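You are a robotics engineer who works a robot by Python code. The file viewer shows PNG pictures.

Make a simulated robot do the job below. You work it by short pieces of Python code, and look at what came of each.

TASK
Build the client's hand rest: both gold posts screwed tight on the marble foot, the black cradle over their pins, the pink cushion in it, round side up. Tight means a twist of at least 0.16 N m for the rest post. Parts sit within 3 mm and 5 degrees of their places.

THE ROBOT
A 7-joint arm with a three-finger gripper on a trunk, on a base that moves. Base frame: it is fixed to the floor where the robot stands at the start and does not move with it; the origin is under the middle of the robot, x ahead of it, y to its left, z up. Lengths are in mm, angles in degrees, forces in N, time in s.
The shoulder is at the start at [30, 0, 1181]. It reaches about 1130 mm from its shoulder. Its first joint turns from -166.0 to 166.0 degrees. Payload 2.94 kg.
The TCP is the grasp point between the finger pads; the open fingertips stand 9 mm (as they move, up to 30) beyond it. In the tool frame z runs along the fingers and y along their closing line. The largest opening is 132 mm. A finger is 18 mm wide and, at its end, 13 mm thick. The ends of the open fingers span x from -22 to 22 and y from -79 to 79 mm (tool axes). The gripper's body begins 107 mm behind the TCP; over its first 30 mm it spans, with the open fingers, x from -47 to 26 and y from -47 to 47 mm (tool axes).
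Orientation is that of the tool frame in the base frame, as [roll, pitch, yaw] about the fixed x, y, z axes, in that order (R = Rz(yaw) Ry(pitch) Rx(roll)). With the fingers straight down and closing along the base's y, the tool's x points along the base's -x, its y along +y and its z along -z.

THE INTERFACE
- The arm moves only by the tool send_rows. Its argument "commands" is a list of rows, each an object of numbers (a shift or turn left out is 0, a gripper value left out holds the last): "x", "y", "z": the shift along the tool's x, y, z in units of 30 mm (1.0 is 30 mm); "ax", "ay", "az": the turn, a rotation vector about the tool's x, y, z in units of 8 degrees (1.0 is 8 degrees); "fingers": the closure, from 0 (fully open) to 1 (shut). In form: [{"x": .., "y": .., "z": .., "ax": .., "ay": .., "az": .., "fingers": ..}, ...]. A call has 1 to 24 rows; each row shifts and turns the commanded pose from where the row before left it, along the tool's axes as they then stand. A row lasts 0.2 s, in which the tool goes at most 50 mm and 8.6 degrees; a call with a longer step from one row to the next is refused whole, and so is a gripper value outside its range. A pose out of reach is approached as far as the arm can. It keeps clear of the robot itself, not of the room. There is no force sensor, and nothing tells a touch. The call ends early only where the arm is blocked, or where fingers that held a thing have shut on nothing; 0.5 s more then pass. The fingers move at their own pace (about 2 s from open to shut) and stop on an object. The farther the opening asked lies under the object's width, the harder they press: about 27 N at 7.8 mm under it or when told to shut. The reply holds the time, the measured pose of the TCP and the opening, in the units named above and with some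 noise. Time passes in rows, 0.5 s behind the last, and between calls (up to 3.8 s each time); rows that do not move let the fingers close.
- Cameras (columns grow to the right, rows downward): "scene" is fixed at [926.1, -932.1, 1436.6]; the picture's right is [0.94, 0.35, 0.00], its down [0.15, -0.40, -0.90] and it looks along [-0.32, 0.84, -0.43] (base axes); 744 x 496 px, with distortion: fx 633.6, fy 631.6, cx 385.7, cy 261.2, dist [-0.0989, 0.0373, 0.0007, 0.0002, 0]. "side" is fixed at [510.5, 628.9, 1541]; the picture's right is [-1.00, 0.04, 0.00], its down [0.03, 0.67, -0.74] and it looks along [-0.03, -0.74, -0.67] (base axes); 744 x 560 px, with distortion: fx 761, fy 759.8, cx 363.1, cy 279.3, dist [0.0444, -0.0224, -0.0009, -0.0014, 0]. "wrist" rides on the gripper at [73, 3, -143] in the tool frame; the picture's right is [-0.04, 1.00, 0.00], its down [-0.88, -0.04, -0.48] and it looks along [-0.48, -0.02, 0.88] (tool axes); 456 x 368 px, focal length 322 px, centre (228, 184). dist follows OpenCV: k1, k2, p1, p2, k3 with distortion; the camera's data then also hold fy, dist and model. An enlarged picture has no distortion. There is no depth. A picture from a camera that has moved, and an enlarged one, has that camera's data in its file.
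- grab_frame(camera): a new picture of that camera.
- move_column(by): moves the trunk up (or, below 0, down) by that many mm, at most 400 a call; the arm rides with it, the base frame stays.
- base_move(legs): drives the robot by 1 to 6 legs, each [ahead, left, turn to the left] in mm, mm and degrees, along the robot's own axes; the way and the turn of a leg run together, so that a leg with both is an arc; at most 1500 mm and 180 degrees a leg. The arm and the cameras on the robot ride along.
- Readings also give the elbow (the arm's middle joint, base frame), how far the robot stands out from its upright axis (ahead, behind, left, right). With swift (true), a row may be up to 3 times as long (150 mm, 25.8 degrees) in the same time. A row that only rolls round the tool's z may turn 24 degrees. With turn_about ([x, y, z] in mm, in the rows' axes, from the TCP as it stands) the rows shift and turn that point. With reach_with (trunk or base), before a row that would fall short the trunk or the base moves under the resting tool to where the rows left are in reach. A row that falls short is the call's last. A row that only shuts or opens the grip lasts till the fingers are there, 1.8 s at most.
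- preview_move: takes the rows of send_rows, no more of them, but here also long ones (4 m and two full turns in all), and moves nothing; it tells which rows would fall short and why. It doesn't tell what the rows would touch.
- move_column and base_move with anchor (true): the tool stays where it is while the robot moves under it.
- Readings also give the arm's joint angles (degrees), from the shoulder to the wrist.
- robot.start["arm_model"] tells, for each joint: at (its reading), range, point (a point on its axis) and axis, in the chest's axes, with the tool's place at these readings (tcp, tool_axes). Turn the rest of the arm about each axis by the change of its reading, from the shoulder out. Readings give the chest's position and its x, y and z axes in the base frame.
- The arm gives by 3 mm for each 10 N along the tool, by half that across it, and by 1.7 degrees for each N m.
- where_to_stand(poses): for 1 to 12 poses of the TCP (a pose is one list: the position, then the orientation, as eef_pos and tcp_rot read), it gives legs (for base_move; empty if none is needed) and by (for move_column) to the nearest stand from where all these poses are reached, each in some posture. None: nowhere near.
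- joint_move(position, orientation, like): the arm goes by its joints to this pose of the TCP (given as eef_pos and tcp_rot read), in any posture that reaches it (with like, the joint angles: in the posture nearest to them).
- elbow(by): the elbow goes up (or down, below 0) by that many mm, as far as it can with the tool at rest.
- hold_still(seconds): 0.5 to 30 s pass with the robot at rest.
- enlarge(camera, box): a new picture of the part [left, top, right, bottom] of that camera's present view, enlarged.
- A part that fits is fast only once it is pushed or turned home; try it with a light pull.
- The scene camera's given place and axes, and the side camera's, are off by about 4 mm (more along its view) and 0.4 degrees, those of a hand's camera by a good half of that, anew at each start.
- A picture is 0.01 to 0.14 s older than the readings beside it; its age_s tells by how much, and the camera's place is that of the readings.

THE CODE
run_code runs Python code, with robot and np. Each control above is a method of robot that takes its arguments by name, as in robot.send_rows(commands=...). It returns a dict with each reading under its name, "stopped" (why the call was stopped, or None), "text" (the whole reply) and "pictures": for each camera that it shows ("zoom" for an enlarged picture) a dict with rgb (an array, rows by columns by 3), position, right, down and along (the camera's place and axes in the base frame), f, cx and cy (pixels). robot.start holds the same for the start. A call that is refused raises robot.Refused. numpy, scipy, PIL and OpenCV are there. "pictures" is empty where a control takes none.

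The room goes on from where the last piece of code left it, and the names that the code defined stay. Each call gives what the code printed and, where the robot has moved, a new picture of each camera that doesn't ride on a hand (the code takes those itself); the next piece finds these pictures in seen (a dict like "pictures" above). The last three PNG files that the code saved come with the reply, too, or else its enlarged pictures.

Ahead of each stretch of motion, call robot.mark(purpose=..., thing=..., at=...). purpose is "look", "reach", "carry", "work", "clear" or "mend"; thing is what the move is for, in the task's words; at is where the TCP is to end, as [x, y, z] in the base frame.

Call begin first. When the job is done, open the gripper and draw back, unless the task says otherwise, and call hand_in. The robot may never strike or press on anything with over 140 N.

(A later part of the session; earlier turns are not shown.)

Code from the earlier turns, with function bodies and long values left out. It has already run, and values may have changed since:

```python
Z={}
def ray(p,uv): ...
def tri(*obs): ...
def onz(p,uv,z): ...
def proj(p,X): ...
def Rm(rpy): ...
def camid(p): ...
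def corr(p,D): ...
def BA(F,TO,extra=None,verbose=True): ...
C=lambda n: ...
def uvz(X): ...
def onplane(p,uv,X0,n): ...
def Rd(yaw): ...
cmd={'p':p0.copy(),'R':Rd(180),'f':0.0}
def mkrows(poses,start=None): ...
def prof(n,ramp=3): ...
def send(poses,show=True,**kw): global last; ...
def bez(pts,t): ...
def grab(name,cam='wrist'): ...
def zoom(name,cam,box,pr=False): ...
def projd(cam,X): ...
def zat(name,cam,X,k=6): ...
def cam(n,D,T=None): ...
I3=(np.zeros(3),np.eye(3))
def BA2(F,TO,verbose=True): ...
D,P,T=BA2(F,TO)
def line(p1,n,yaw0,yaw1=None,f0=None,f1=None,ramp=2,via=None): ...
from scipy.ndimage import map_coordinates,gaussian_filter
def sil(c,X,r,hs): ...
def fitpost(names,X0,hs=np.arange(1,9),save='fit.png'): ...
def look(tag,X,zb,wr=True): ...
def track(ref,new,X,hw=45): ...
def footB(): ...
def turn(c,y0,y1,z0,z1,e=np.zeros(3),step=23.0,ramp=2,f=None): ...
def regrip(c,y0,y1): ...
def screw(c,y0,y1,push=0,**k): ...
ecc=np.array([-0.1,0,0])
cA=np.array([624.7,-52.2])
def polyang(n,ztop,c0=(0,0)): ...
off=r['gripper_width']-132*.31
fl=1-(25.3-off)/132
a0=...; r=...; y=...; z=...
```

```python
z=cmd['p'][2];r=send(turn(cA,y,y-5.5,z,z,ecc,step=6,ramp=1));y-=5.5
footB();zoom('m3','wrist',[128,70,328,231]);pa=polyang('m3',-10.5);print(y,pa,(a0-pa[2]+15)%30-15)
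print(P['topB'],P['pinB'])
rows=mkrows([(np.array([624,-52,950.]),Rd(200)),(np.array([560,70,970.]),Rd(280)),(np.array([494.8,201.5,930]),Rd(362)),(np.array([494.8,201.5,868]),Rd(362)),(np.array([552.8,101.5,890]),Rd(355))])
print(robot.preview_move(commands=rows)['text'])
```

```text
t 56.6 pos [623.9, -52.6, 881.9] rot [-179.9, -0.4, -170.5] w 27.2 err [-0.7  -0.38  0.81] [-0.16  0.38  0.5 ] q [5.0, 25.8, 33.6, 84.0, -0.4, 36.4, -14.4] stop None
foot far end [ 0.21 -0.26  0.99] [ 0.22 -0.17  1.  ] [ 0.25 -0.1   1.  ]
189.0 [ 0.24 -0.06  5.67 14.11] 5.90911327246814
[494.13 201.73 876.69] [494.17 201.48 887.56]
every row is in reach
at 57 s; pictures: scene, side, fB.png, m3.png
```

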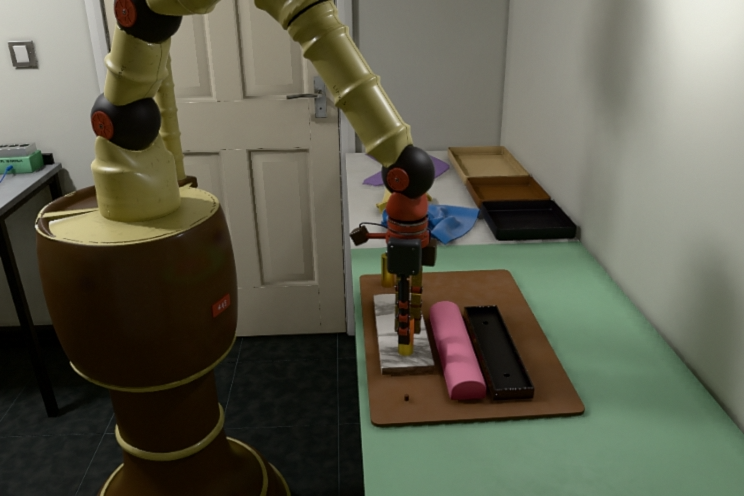

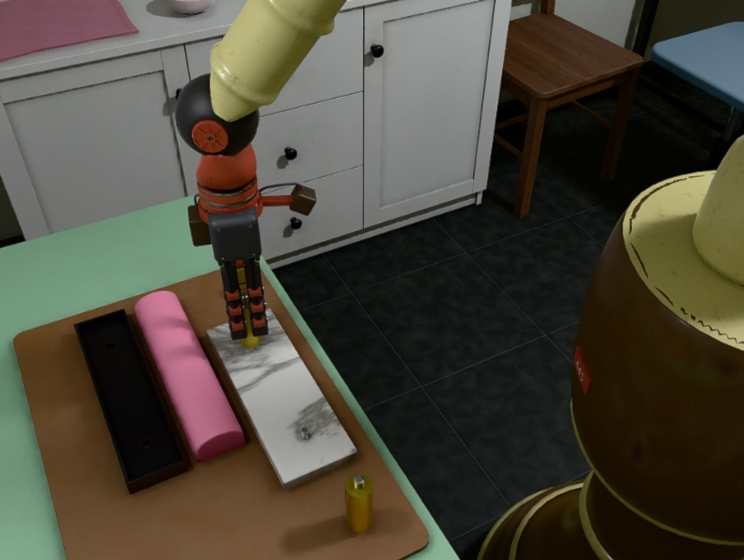

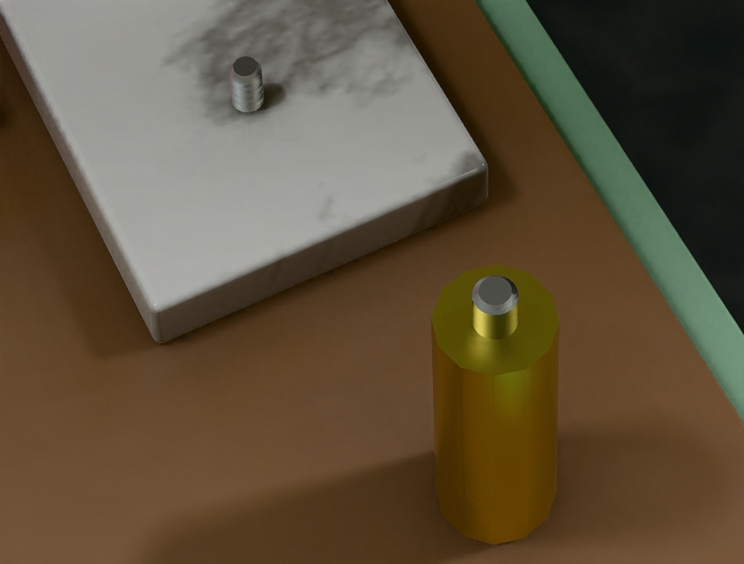

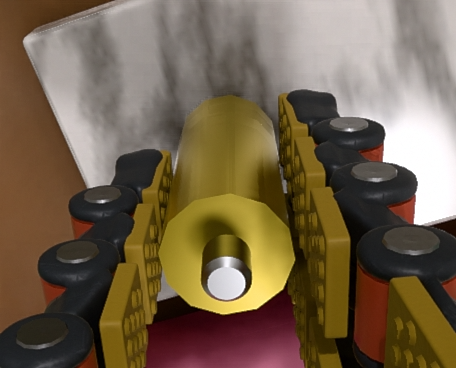

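```python
def path(pts,n,ramp=3):
    # arc-length paced bezier
    ts=np.linspace(0,1,400);Q=np.array([bez(pts,t) for t in ts]);L=np.r_[0,np.cumsum(np.linalg.norm(np.diff(Q,axis=0),axis=1))]
    return [(bez(pts,np.interp(t*L[-1],L,ts)),t) for t in prof(n,ramp)]
a=cmd['p'].copy();g=np.array([495.0,201.8,868])
pp=path([a,a+[0,0,100],a+[0,0,125],g+[0,0,130],g+[0,0,100],g],17,4)
ps=[(a,cmd['R'],0.6)]+[(q,Rd(189+166*np.clip((t-.04)/.86,0,1)),0.6) for q,t in pp]
print(np.array([q[0] for q in ps]))
robot.mark(purpose='clear',thing='gold post',at=a.tolist())
send(ps[:1])
robot.mark(purpose='reach',thing='second gold post',at=g.tolist())
send(ps[1:])
zoom('n3','wrist',[128,70,328,231]);print(polyang('n3',-7.7))
zat('n1','scene',[494,201,855]);zat('n2','side',[494,201,855])
```

```text
[[624.6  -52.22 881.09]
 [624.6  -52.21 888.69]
 [624.46 -51.94 903.88]
 [623.26 -49.58 926.49]
 [617.33 -37.97 953.59]
 [606.17 -16.1  971.1 ]
 [593.03   9.66 980.26]
 [579.37  36.43 984.6 ]
 [565.57  63.48 985.77]
 [551.78  90.51 984.35]
 [538.09 117.33 980.31]
 [524.69 143.6  973.03]
 [512.06 168.37 960.91]
 [501.7  188.66 941.11]
 [496.28 199.28 913.42]
 [495.14 201.53 890.79]
 [495.   201.79 875.6 ]
 [495.   201.8  868.  ]]
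t 57.6 pos [623.1, -53.0, 883.1] rot [-179.8, 0.3, -171.1] w 52.2 err [-1.5  -0.78  2.01] [-0.15 -0.33 -0.1 ] q [5.1, 25.6, 33.8, 84.3, 0.0, 35.8, -14.1] stop None
Traceback (most recent call last):
  File "code30", line 13, in <module>
    send(ps[1:])
    ~~~~^^^^^^^^
  File "code11", line 6, in send
    rows=mkrows(poses);r=robot.send_rows(commands=rows,**kw)
                         ~~~~~~~~~~~~~~~^^^^^^^^^^^^^^^^^^^^
Refused: row 3 steps farther than a row can; nothing moved
at 58 s; pictures: scene, side
```

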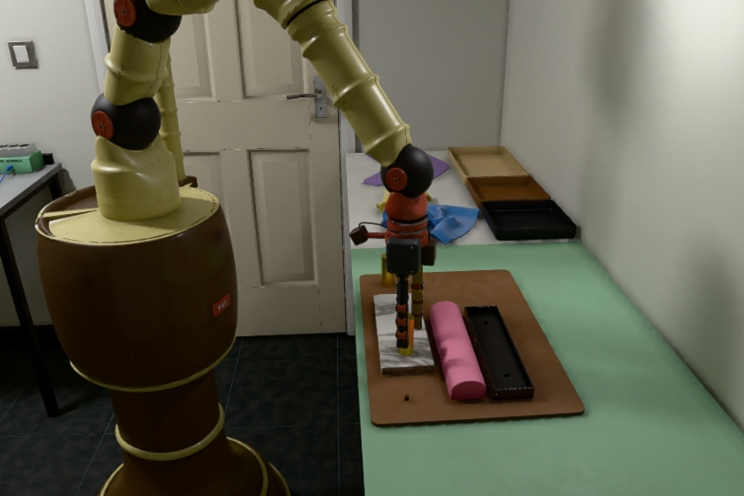

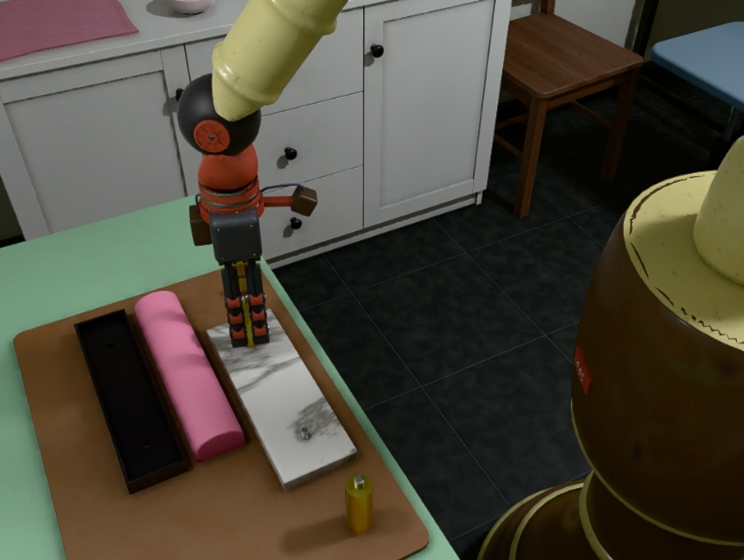

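```python
pp=path([a,a+[0,0,100],a+[0,0,125],g+[0,0,130],g+[0,0,100],g],21,4)
ps=[(q,Rd(189+166*t2),0.6) for (q,t),t2 in zip(pp,prof(21,2))]
send(ps)
zoom('n3','wrist',[128,70,328,231]);print(polyang('n3',-7.7))
zat('n1','scene',[494,201,855]);zat('n2','side',[494,201,855])
```

```text
t 62.2 pos [494.4, 201.4, 866.8] rot [179.8, 0.2, -4.7] w 52.2 err [-0.6 -0.4 -1.2] [-0.18  0.22  0.3 ] q [-23.4, 16.7, 39.7, 96.0, 0.0, 27.6, -151.8] stop None
[-0.16 -0.38 29.71 14.13]
at 62 s; pictures: scene, side, n3.png, n1.png, n2.png
```

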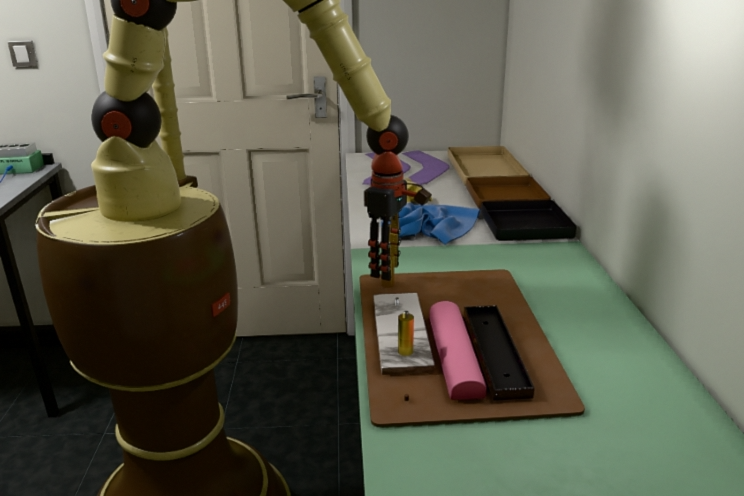

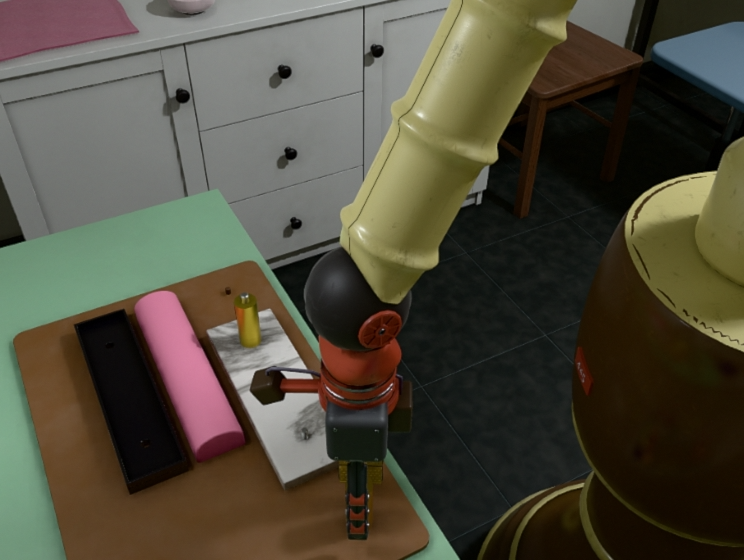

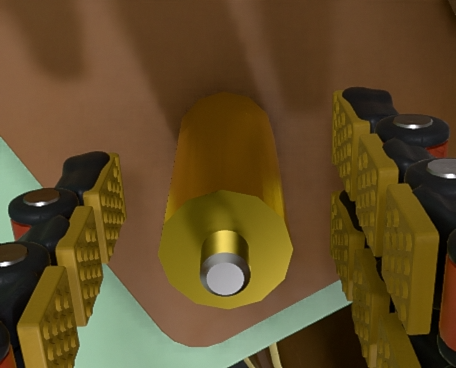

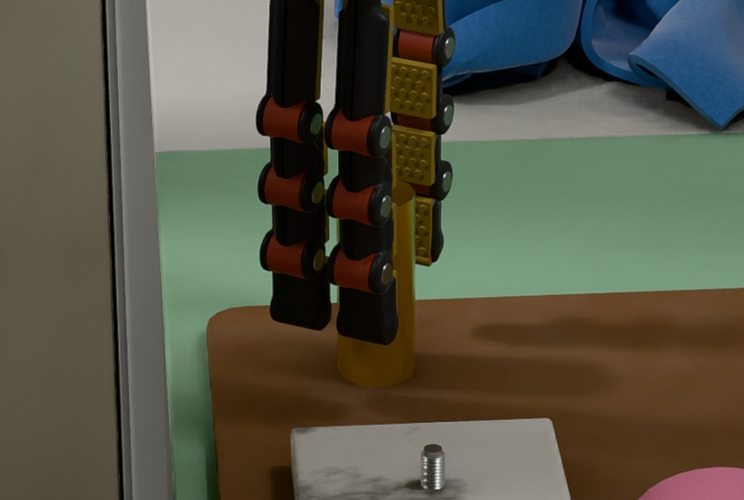

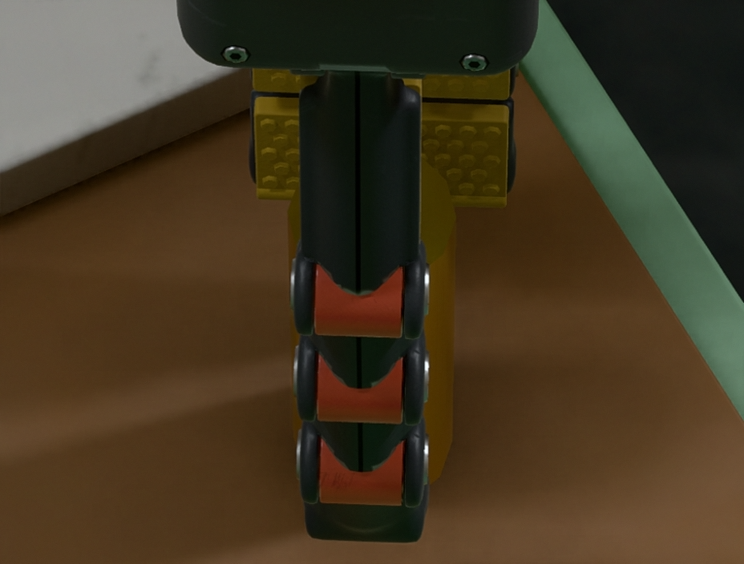

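```python
a=cmd['p'].copy()
r=send([(a,cmd['R'],0.9)])
sB=np.array([552.07,101.6,836.6])
g=np.array([552.9,101.7,901.5])
if 25<r['gripper_width']<29:
    robot.mark(purpose='carry',thing='second gold post',at=[552.9,101.7,885])
    pp=path([a,a+[0,0,35],a+[0,0,60],g+[0,0,35],g],11,3);print(np.array([q for q,t in pp]))
    send([(q,Rd(355),None) for q,t in pp])
    look('o',sB,841);print(polyang('o3',-8.5))
```

```text
t 63.4 pos [494.4, 201.9, 867.1] rot [-179.9, -0.2, -4.8] w 26.9 err [-0.6  0.1 -0.9] [ 0.08 -0.21  0.2 ] q [-23.5, 16.4, 39.9, 96.3, -0.2, 27.0, -151.5] stop None
[[495.02 201.77 873.85]
 [495.49 200.95 885.49]
 [498.89 195.08 901.48]
 [505.64 183.4  912.5 ]
 [513.81 169.29 918.87]
 [522.43 154.38 922.11]
 [531.2  139.21 922.88]
 [539.93 124.13 921.05]
 [548.19 109.85 915.3 ]
 [552.27 102.79 907.16]
 [552.9  101.7  901.5 ]]
t 66.1 pos [551.5, 102.4, 903.6] rot [179.8, 0.2, -4.9] w 26.9 err [-1.4  0.7  2.1] [-0.18  0.22  0.1 ] q [-11.1, 16.3, 36.8, 93.9, -0.2, 33.0, -164.0] stop None
(array([551.17, 102.49, 841.77,  13.6 ]), np.float64(0.4931501707684982))
[ 0.49  0.11 28.99 14.07]
at 66 s; pictures: scene, side, o2.png, o3.png, fit.png
```

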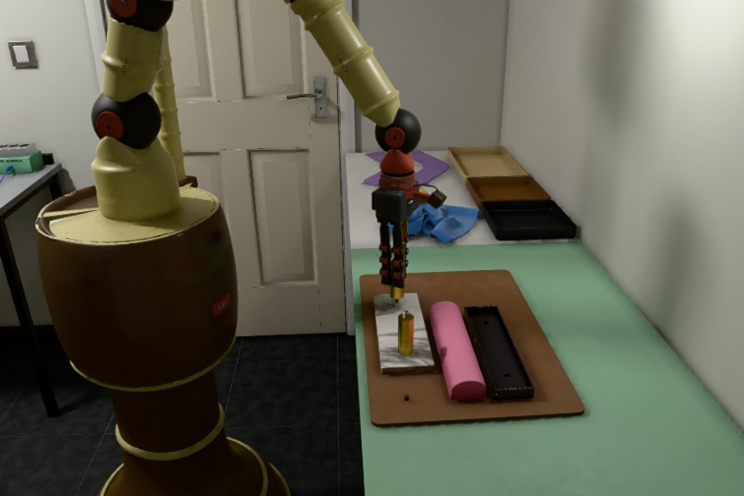

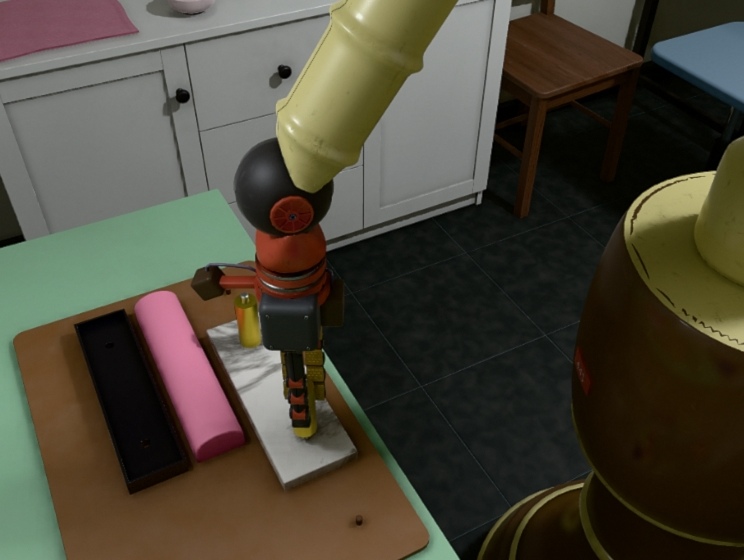

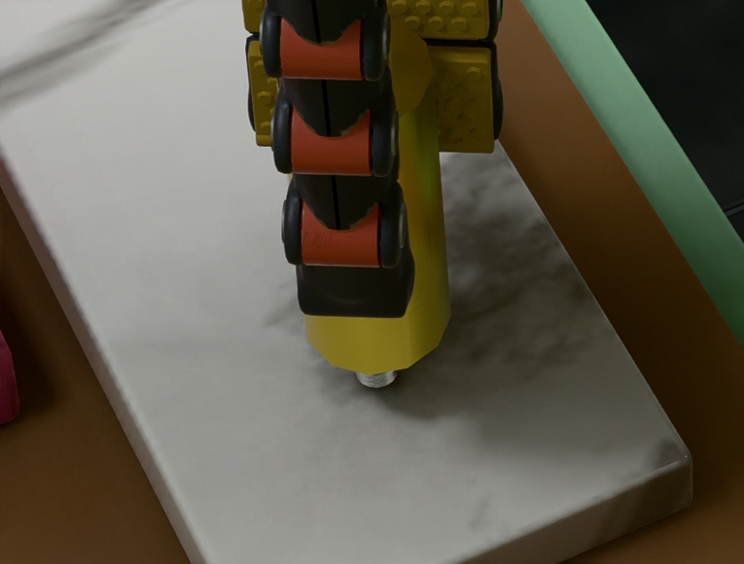

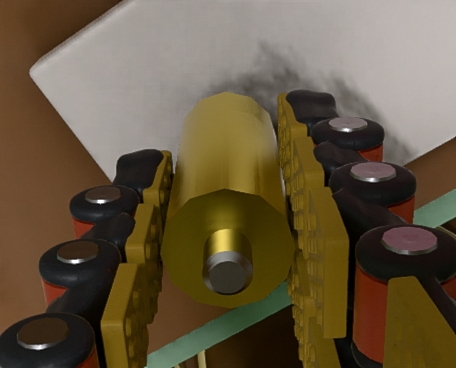

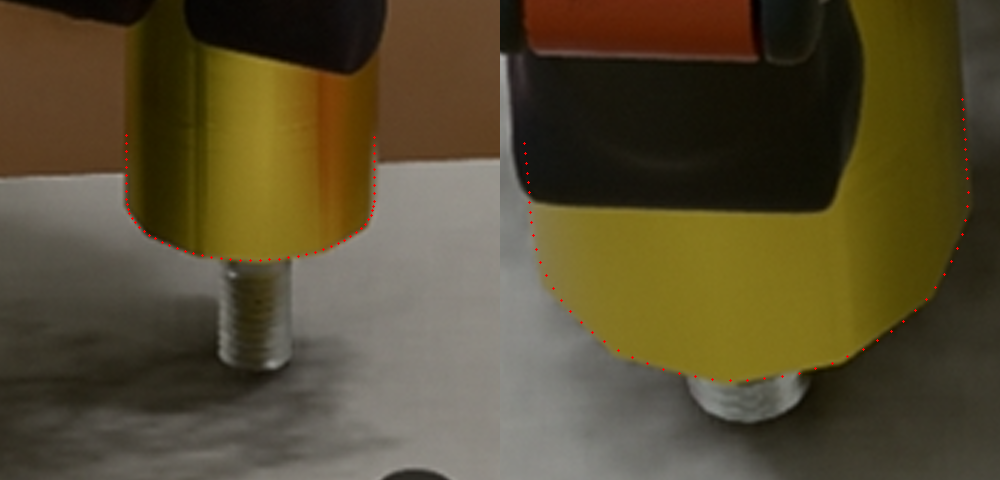

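```python
g=np.array([553.6,101.1,883.8])
robot.mark(purpose='carry',thing='second gold post',at=g.tolist())
send([(np.array([g[0],g[1],z_]),Rd(355),None) for z_ in (899.5,896.5,893,889.5,886.3,883.8)])
look('p',sB,828);print(polyang('p3',-8.5))
def footA():
    zoom('fA','side',[185,235,309,359]);t=track('siA','fA',P['f2']);print('foot near end',t);return t
footA()
```

```text
t 67.5 pos [553.0, 101.8, 889.0] rot [179.8, 0.3, -5.0] w 26.9 err [-0.6  0.7  5.2] [-0.17  0.32  0.  ] q [-11.0, 17.8, 37.4, 93.1, -0.1, 31.8, -164.1] stop None
(array([552.41, 101.37, 827.74,  13.61]), np.float64(0.31068206818843697))
[ 0.2   0.2  29.62 14.02]
foot near end [ 0.17 -0.94  1.  ]
at 68 s; pictures: scene, side, p3.png, fit.png, fA.png
```

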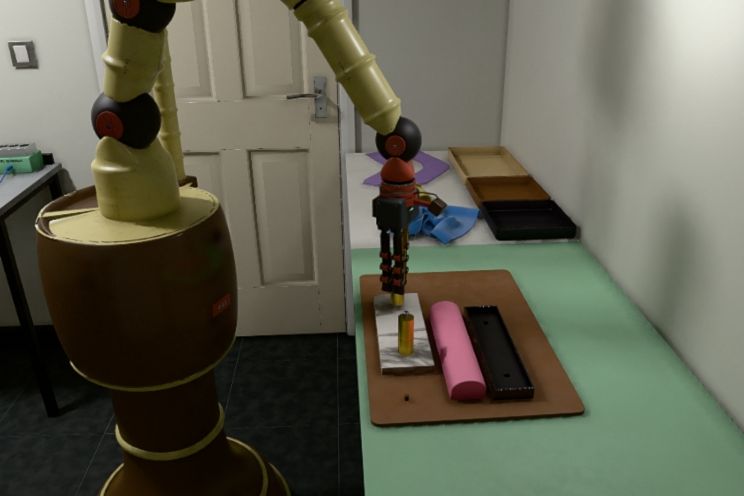

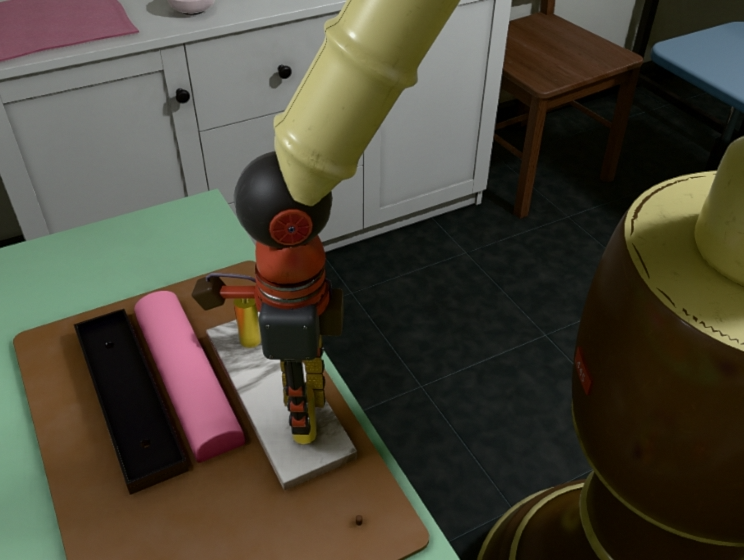

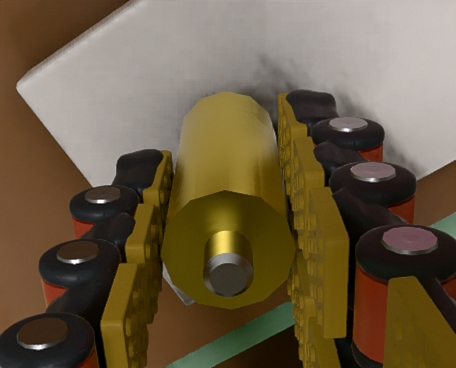

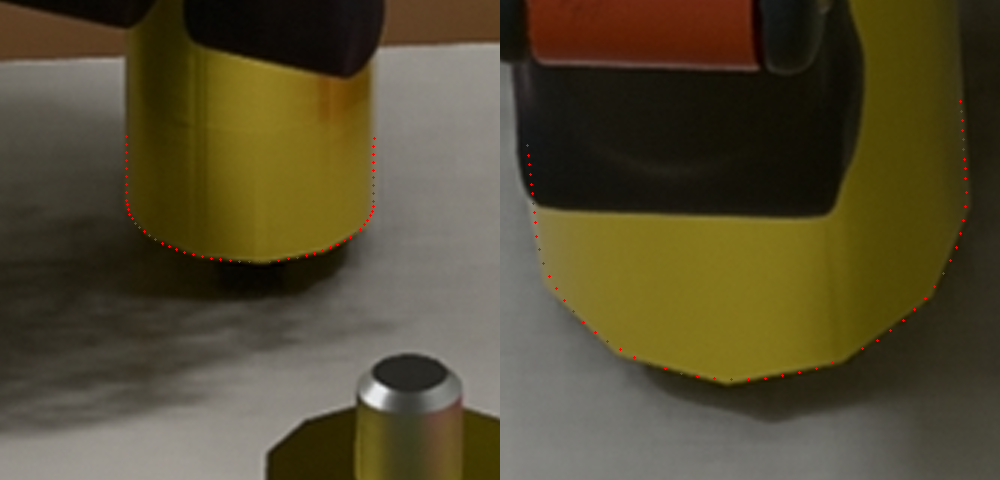

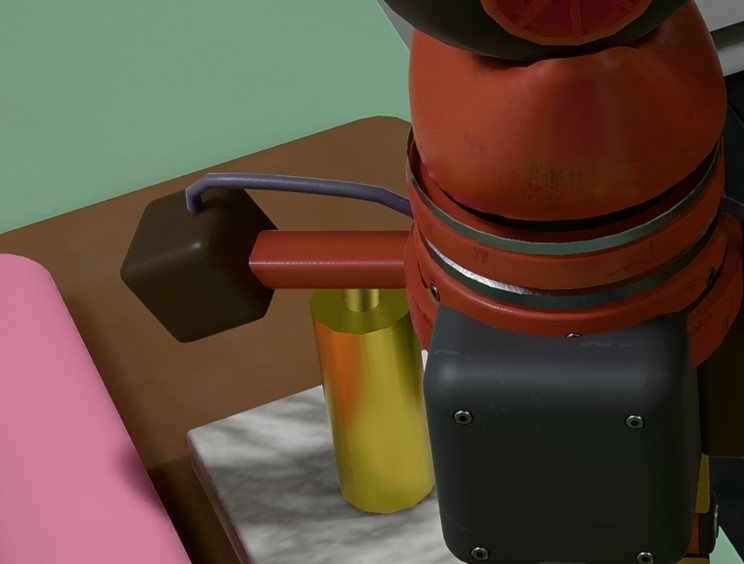

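```python
def footA():
    zoom('fA','scene',[365,335,455,410]);t=track('scA','fA',P['f2']);print('foot near end',t,track('scA','fA',P['f1']));return t
footA()
cB=np.array([553.4,101.2]);ecc=np.zeros(3)
robot.mark(purpose='work',thing='second gold post',at=[*cB.tolist(),884.5])
send(turn(cB,355,26,883.8,884.3,ecc))
footA();look('q',sB,826.5);print(polyang('q3',-8.5))
```

```text
foot near end [ 0.23 -0.96  1.  ] [ 0.18 -0.79  1.  ]
t 71.2 pos [551.5, 101.6, 887.6] rot [179.9, 0.0, 26.3] w 26.9 err [-1.9  0.4  3.3] [-0.09 -0.04  0.3 ] q [-10.9, 17.7, 37.7, 93.0, -0.1, 31.4, 164.7] stop None
foot near end [ 0.24 -0.94  1.  ] [ 0.2  -0.77  1.  ]
(array([552.46, 101.42, 826.51,  13.53]), np.float64(0.25937316268389665))
[ 0.31  0.17 29.4  14.06]
at 71 s; pictures: scene, side, q2.png, q3.png, fit.png
```

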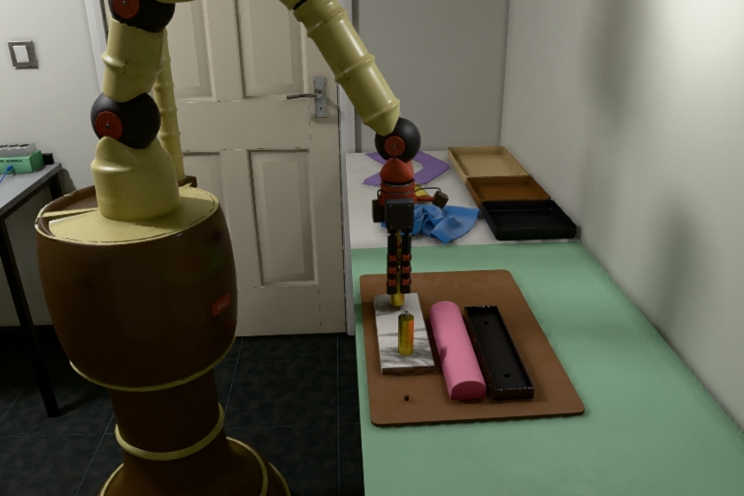

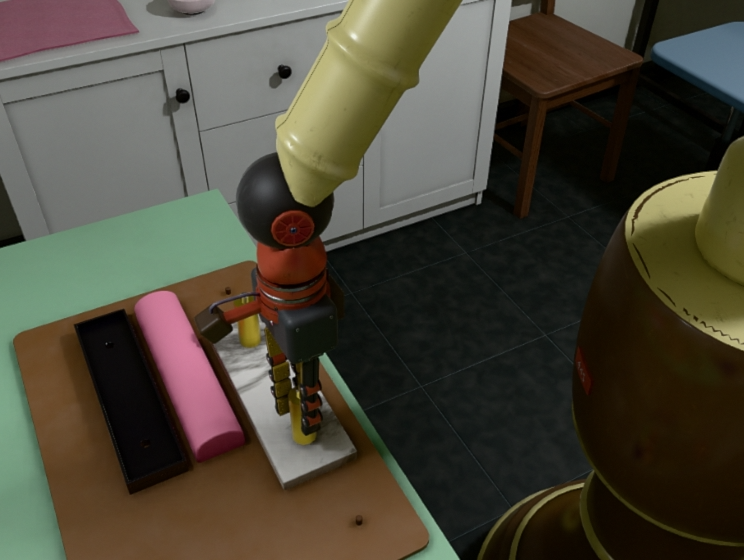

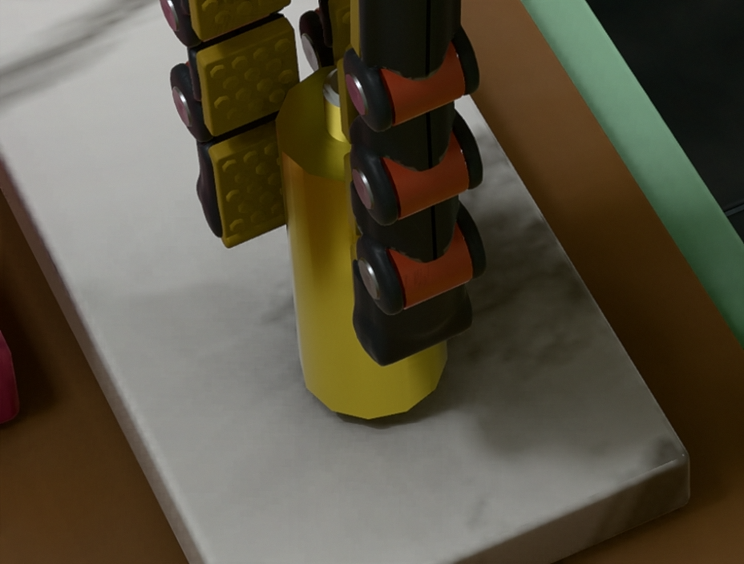

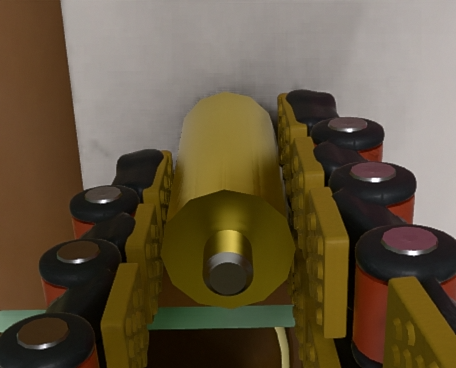

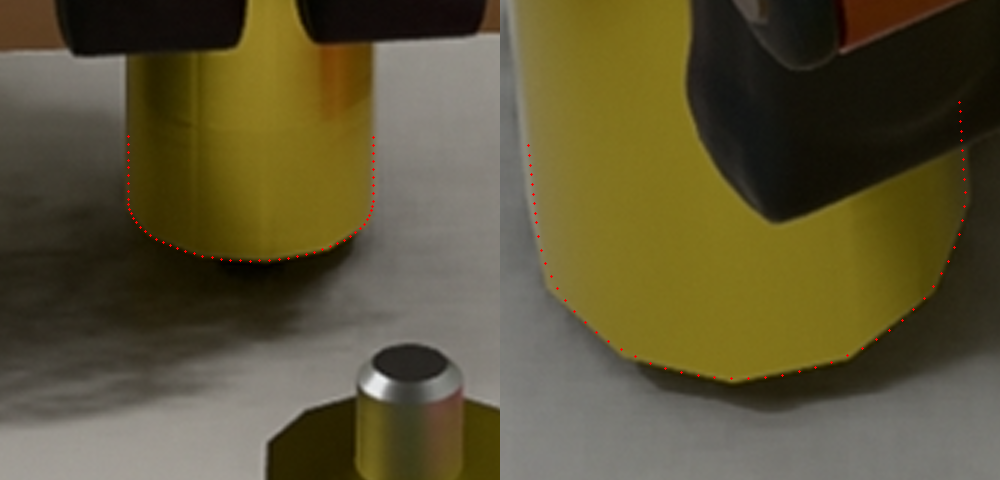

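```python
def regrip(c,y0,y1,f=0.9):
    z=cmd['p'][2]
    robot.mark(purpose='work',thing='second gold post',at=[*c.tolist(),float(z)])
    ps=[(cmd['p'],cmd['R'],0.69)]+turn(c,y0,y1,z,z,ecc,step=23.8);ps.append((ps[-1][0],ps[-1][1],f))
    return send(ps)
def screw(c,y0,y1,push=0,**k):
    z=cmd['p'][2];z1=z-1.25*(y0-y1)/360-push
    robot.mark(purpose='work',thing='second gold post',at=[*c.tolist(),float(z1)])
    return send(turn(c,y0,y1,z,z1,ecc,**k))
zb=826.5
for i in range(3):
    r=regrip(cB,26,355)
    if r['stopped'] or not 25<r['gripper_width']<29:break
    r=screw(cB,355,26);zb-=1.14
    t=footA();x=look('r',sB,zb);print(polyang('r3',-10))
    if r['stopped'] or abs(x[2]-zb)>.35 or np.linalg.norm(t[:2]-[.24,-.94])>1.5:break
```

```text
t 76.1 pos [552.0, 101.4, 884.3] rot [179.7, 0.1, -4.9] w 27.4 err [-1.4  0.2  0. ] [-0.29  0.13  0.1 ] q [-11.0, 17.9, 37.8, 93.0, -0.4, 31.2, -163.7] stop None
t 79.8 pos [552.5, 101.7, 882.9] rot [179.9, 0.2, 25.7] w 27.4 err [-0.9   0.5  -0.26] [-0.18  0.14 -0.3 ] q [-11.0, 18.8, 36.5, 93.7, -0.2, 31.0, 165.4] stop None
foot near end [ 0.23 -0.95  1.  ] [ 0.19 -0.79  1.  ]
(array([552.42, 101.42, 825.38,  13.52]), np.float64(0.27456789964285944))
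[-0.74  0.07 28.44 14.24]
t 85.2 pos [552.6, 102.0, 882.5] rot [179.9, 0.1, -4.7] w 27.4 err [-0.8   0.8  -0.66] [-0.09  0.11  0.3 ] q [-10.9, 18.4, 37.1, 93.5, -0.1, 30.8, -164.3] stop None
t 88.8 pos [551.7, 102.4, 881.9] rot [179.7, 0.3, 25.8] w 27.4 err [-1.7   1.2  -0.12] [-0.4   0.14 -0.2 ] q [-11.2, 18.3, 37.4, 93.3, -0.7, 30.9, 165.9] stop None
foot near end [ 0.23 -0.92  1.  ] [ 0.18 -0.76  1.  ]
(array([552.39, 101.51, 824.23,  13.5 ]), np.float64(0.2714217915522842))
[-0.96  0.27 27.16 14.29]
t 94.0 pos [551.8, 102.2, 881.9] rot [179.9, 0.1, -4.5] w 26.7 err [-1.6   1.   -0.12] [-0.09  0.11  0.5 ] q [-10.9, 18.3, 37.6, 93.1, 0.0, 30.8, -164.5] stop None
t 97.6 pos [550.8, 102.7, 880.2] rot [-179.9, 0.2, 26.0] w 26.7 err [-2.6   1.5  -0.67] [ 0.    0.22 -0.  ] q [-10.8, 18.3, 37.8, 92.9, 0.2, 30.9, 164.7] stop None
foot near end [ 0.23 -0.91  1.  ] [ 0.17 -0.75  1.  ]
(array([552.39, 101.52, 823.1 ,  13.5 ]), np.float64(0.47885995573308404))
[-1.04  0.01 26.53 14.29]
at 98 s; pictures: scene, side, r2.png, r3.png, fit.png
```

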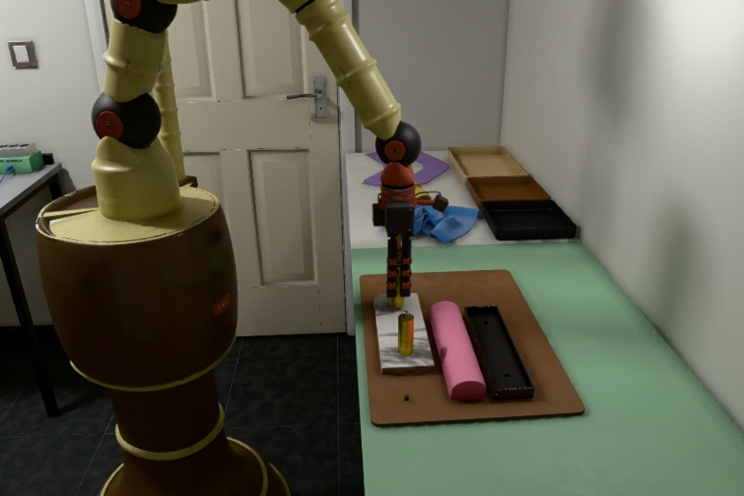

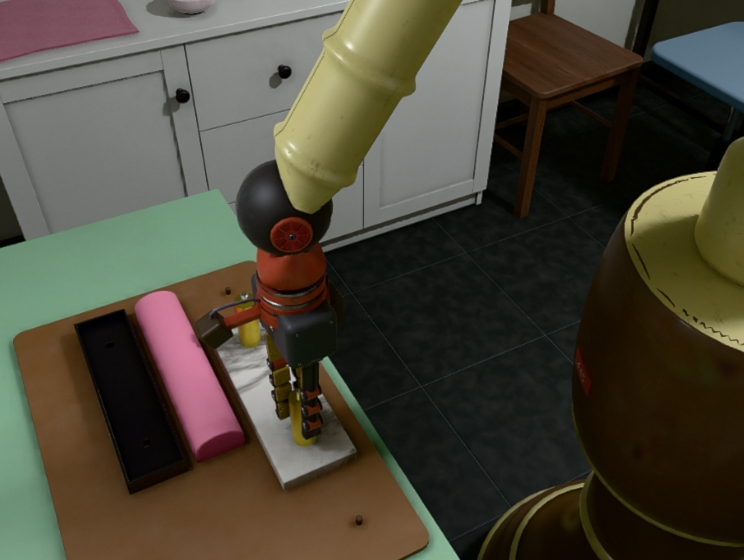

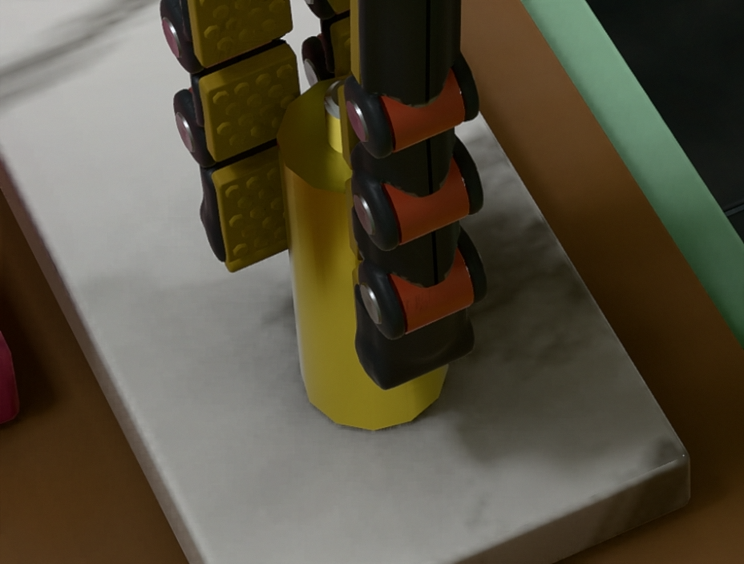

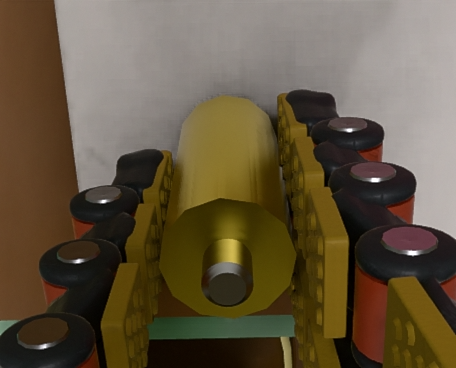

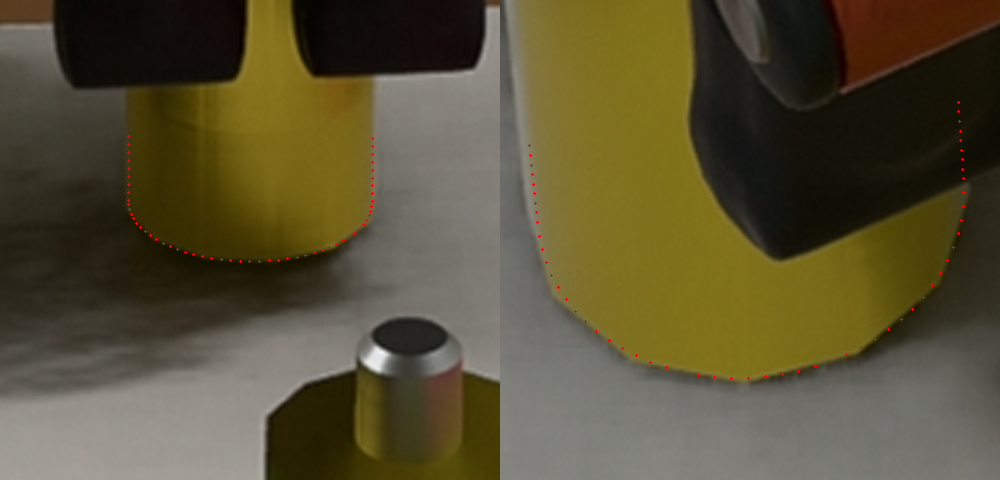

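```python
r=regrip(cB,26,265)
zoom('s0','wrist',[128,70,328,231]);pa=polyang('s0',-12);print(pa);a0=pa[2]
z=cmd['p'][2];ys=265-np.cumsum([11,22,22,20,16,12,8,6,5,4,4])
robot.mark(purpose='work',thing='second gold post',at=[*cB.tolist(),float(z-.45)])
send([(np.array([*cB,z-1.25*(265-y)/360]),Rd(y),None) for y in ys]);y=ys[-1]
footA();look('s',sB,822.8);pa=polyang('s3',-12);print(y,pa,(a0-pa[2])%30);a0=pa[2]
```

```text
t 102.2 pos [551.3, 102.8, 880.4] rot [179.9, -0.2, -94.8] w 27.3 err [-2.1   1.6  -0.47] [-0.19  0.12  0.2 ] q [-10.9, 18.2, 37.9, 92.8, -0.2, 30.8, -74.1] stop None
[ 0.39  0.2  25.09 14.06]
t 104.8 pos [551.0, 102.4, 879.9] rot [-179.8, 0.2, 135.3] w 26.7 err [-2.4   1.2  -0.52] [-0.28 -0.    0.3 ] q [-11.0, 18.1, 38.1, 92.8, -0.3, 30.8, 55.9] stop None
foot near end [ 0.22 -0.91  1.  ] [ 0.17 -0.73  1.  ]
(array([552.51, 101.55, 822.8 ,  13.58]), np.float64(0.2718383379720098))
135 [ 0.17 -0.08 16.75 14.05] 8.343746413151397
at 105 s; pictures: scene, side, s2.png, s3.png, fit.png
```

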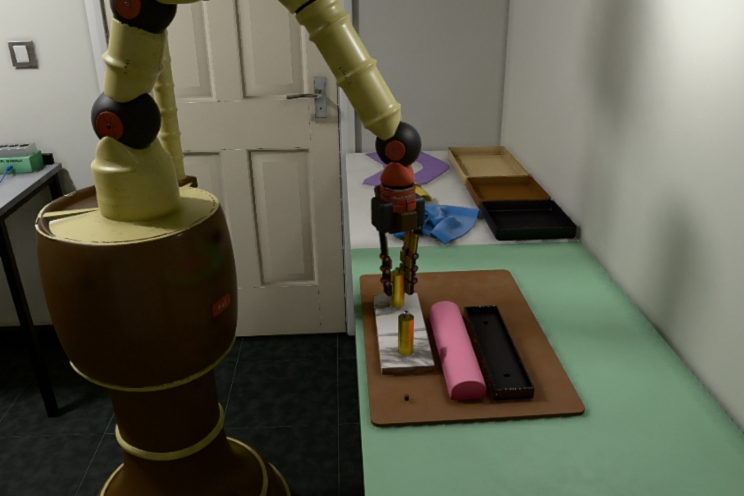

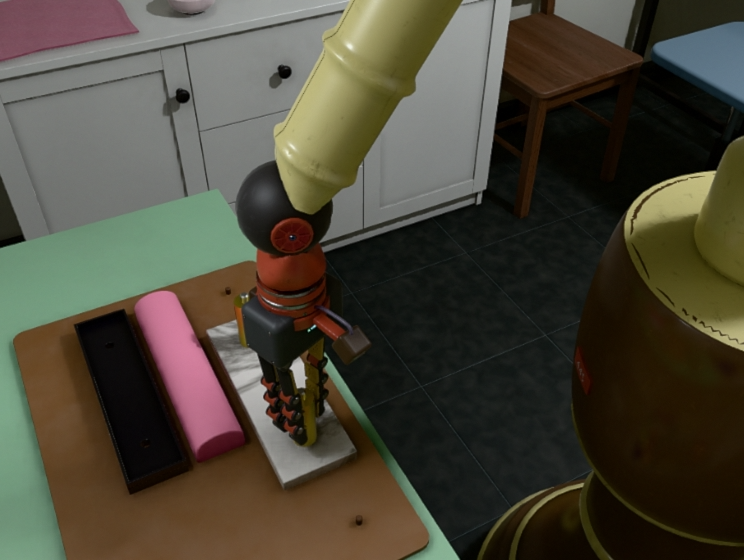

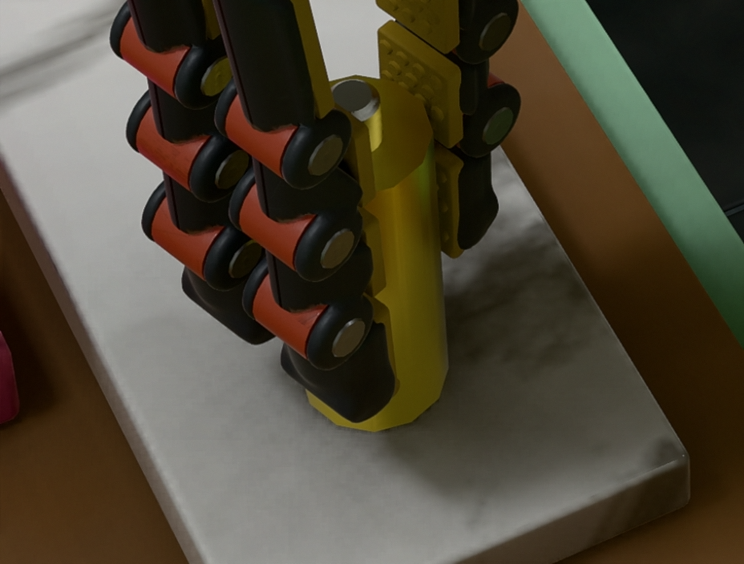

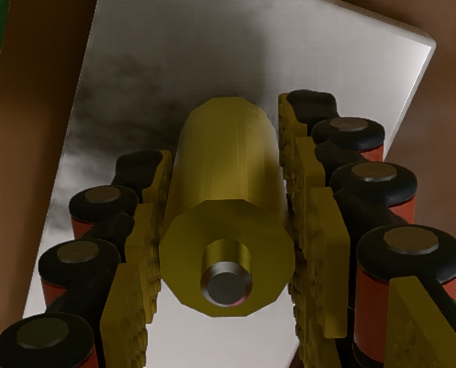

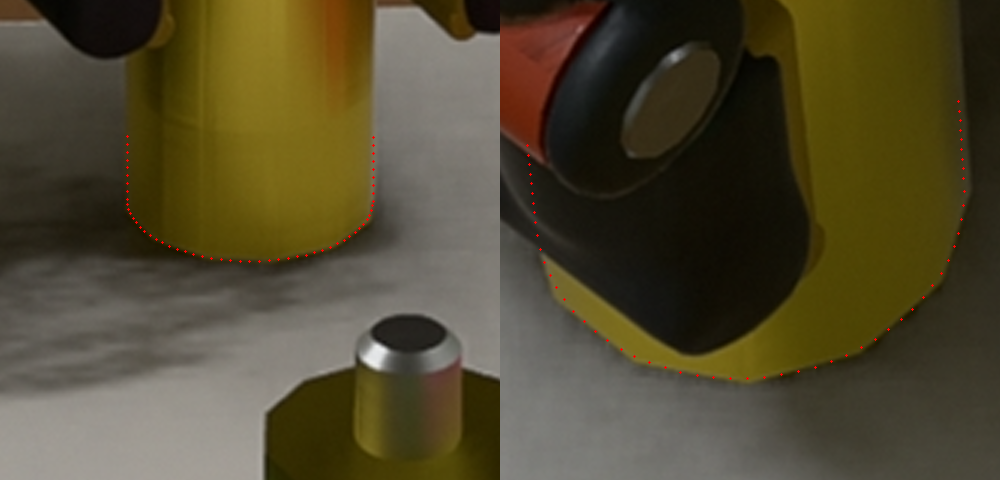

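```python
z=cmd['p'][2];r=send(turn(cB,y,y-12,z,z,ecc,step=4.1,ramp=1));y-=12
footA();zoom('t3','wrist',[128,70,328,231]);pa=polyang('t3',-12);print(y,pa,(a0-pa[2])%30);a0=pa[2]
```

```text
t 105.8 pos [550.7, 102.7, 879.9] rot [-179.9, 0.0, 123.6] w 26.7 err [-2.7   1.5  -0.52] [-0.05  0.08  0.6 ] q [-11.0, 18.1, 38.1, 92.8, -0.2, 30.8, 67.5] stop None
foot near end [ 0.21 -0.91  1.  ] [ 0.17 -0.72  1.  ]
123 [-0.19  0.01  7.44 14.02] 9.307646541514927
at 106 s; pictures: scene, side, fA.png, t3.png
```

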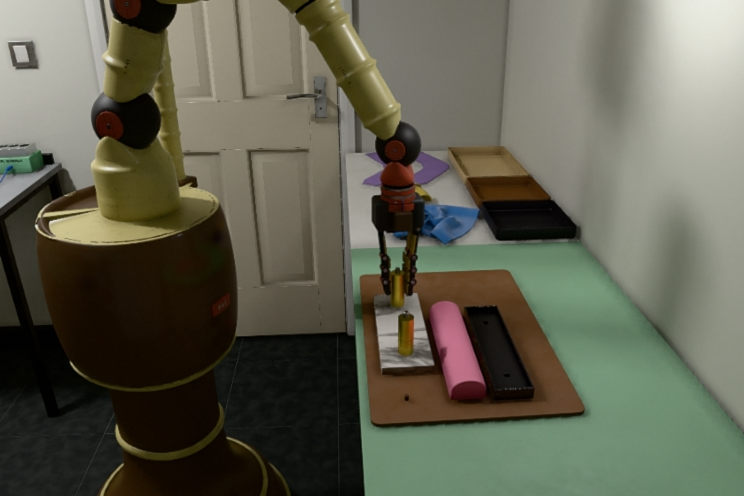

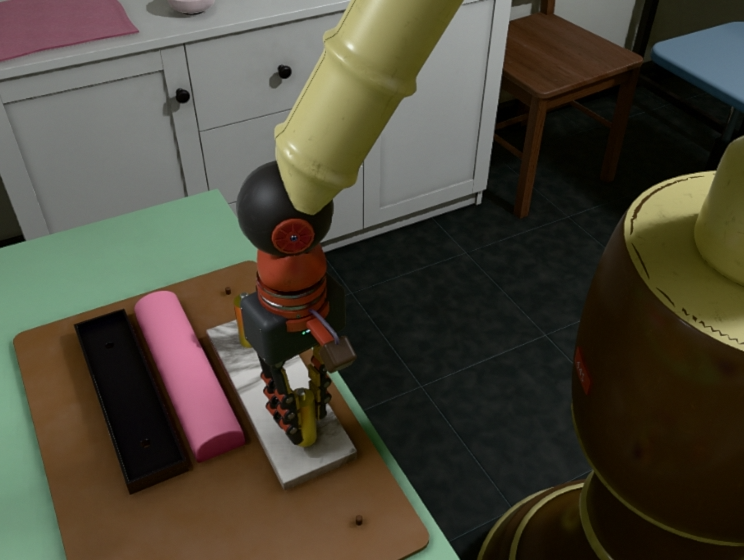

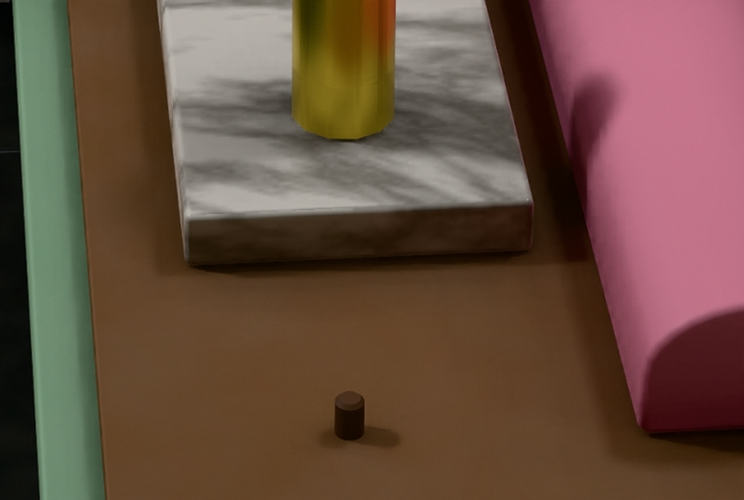

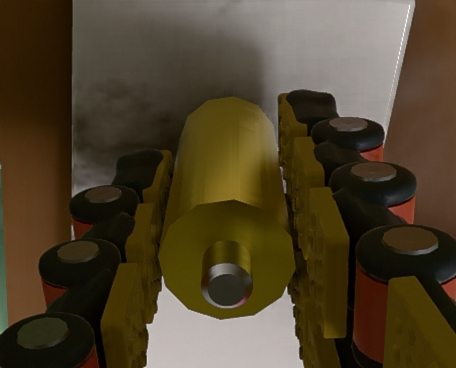

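```python
z=cmd['p'][2];r=send(turn(cB,y,115,z,z,ecc,step=4.1,ramp=1));y=115
footA();zoom('t3','wrist',[128,70,328,231]);pa=polyang('t3',-12);print(y,pa,(a0-pa[2])%30);a0=pa[2]
O=(P['studA']+P['studB'])/2;O[2]=0
for n,px in [('cu1',(112,371)),('cu1',(355,361)),('cu1',(413,374)),('cu1',(696,362)),('cu2',(294,382)),('cu2',(570,268)),('cu2',(233,428))]:
    print(n,px,uvz(onz(C(n),px,807)))
for k in('holeA','holeB','c1','c2','c3','c4'):print(k,P[k],uvz(P[k]))
zat('u1','scene',[552,101,870]);zat('u2','scene',P['holeB']);zat('u3','side',P['holeB'])
```

```text
t 106.5 pos [550.7, 102.6, 880.1] rot [179.8, 0.2, 115.5] w 27.2 err [-2.7   1.4  -0.32] [-0.1  -0.27  0.5 ] q [-10.9, 18.0, 38.2, 93.0, 0.0, 30.4, 75.2] stop None
foot near end [ 0.21 -0.91  1.  ] [ 0.09 -0.5   1.  ]
115 [-0.06  0.12  0.45 14.02] 6.9890296105430085
cu1 (112, 371) [-206.05   60.64  807.  ]
cu1 (355, 361) [-206.68  116.57  807.  ]
cu1 (413, 374) [-212.34  128.7   807.  ]
cu1 (696, 362) [-212.97  194.05  807.  ]
cu2 (294, 382) [ 51.38 116.5  807.  ]
cu2 (570, 268) [ 51.09  61.29 807.  ]
cu2 (233, 428) [ 55.81 129.8  807.  ]
holeA [803.09 -55.44 819.51] [-163.74  161.21  819.51]
holeB [731.92  98.62 819.59] [  5.97 161.84 819.59]
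c1 [ 794.01 -113.77  827.99] [-212.76  128.32  827.99]
c2 [853.05 -86.56 828.02] [-213.06  193.32  828.02]
c3 [681.63 129.89 827.95] [ 55.57 129.48 827.95]
c4 [740.39 155.9  828.  ] [ 54.3  193.73 828.  ]
at 106 s; pictures: scene, side, u1.png, u2.png, u3.png
```

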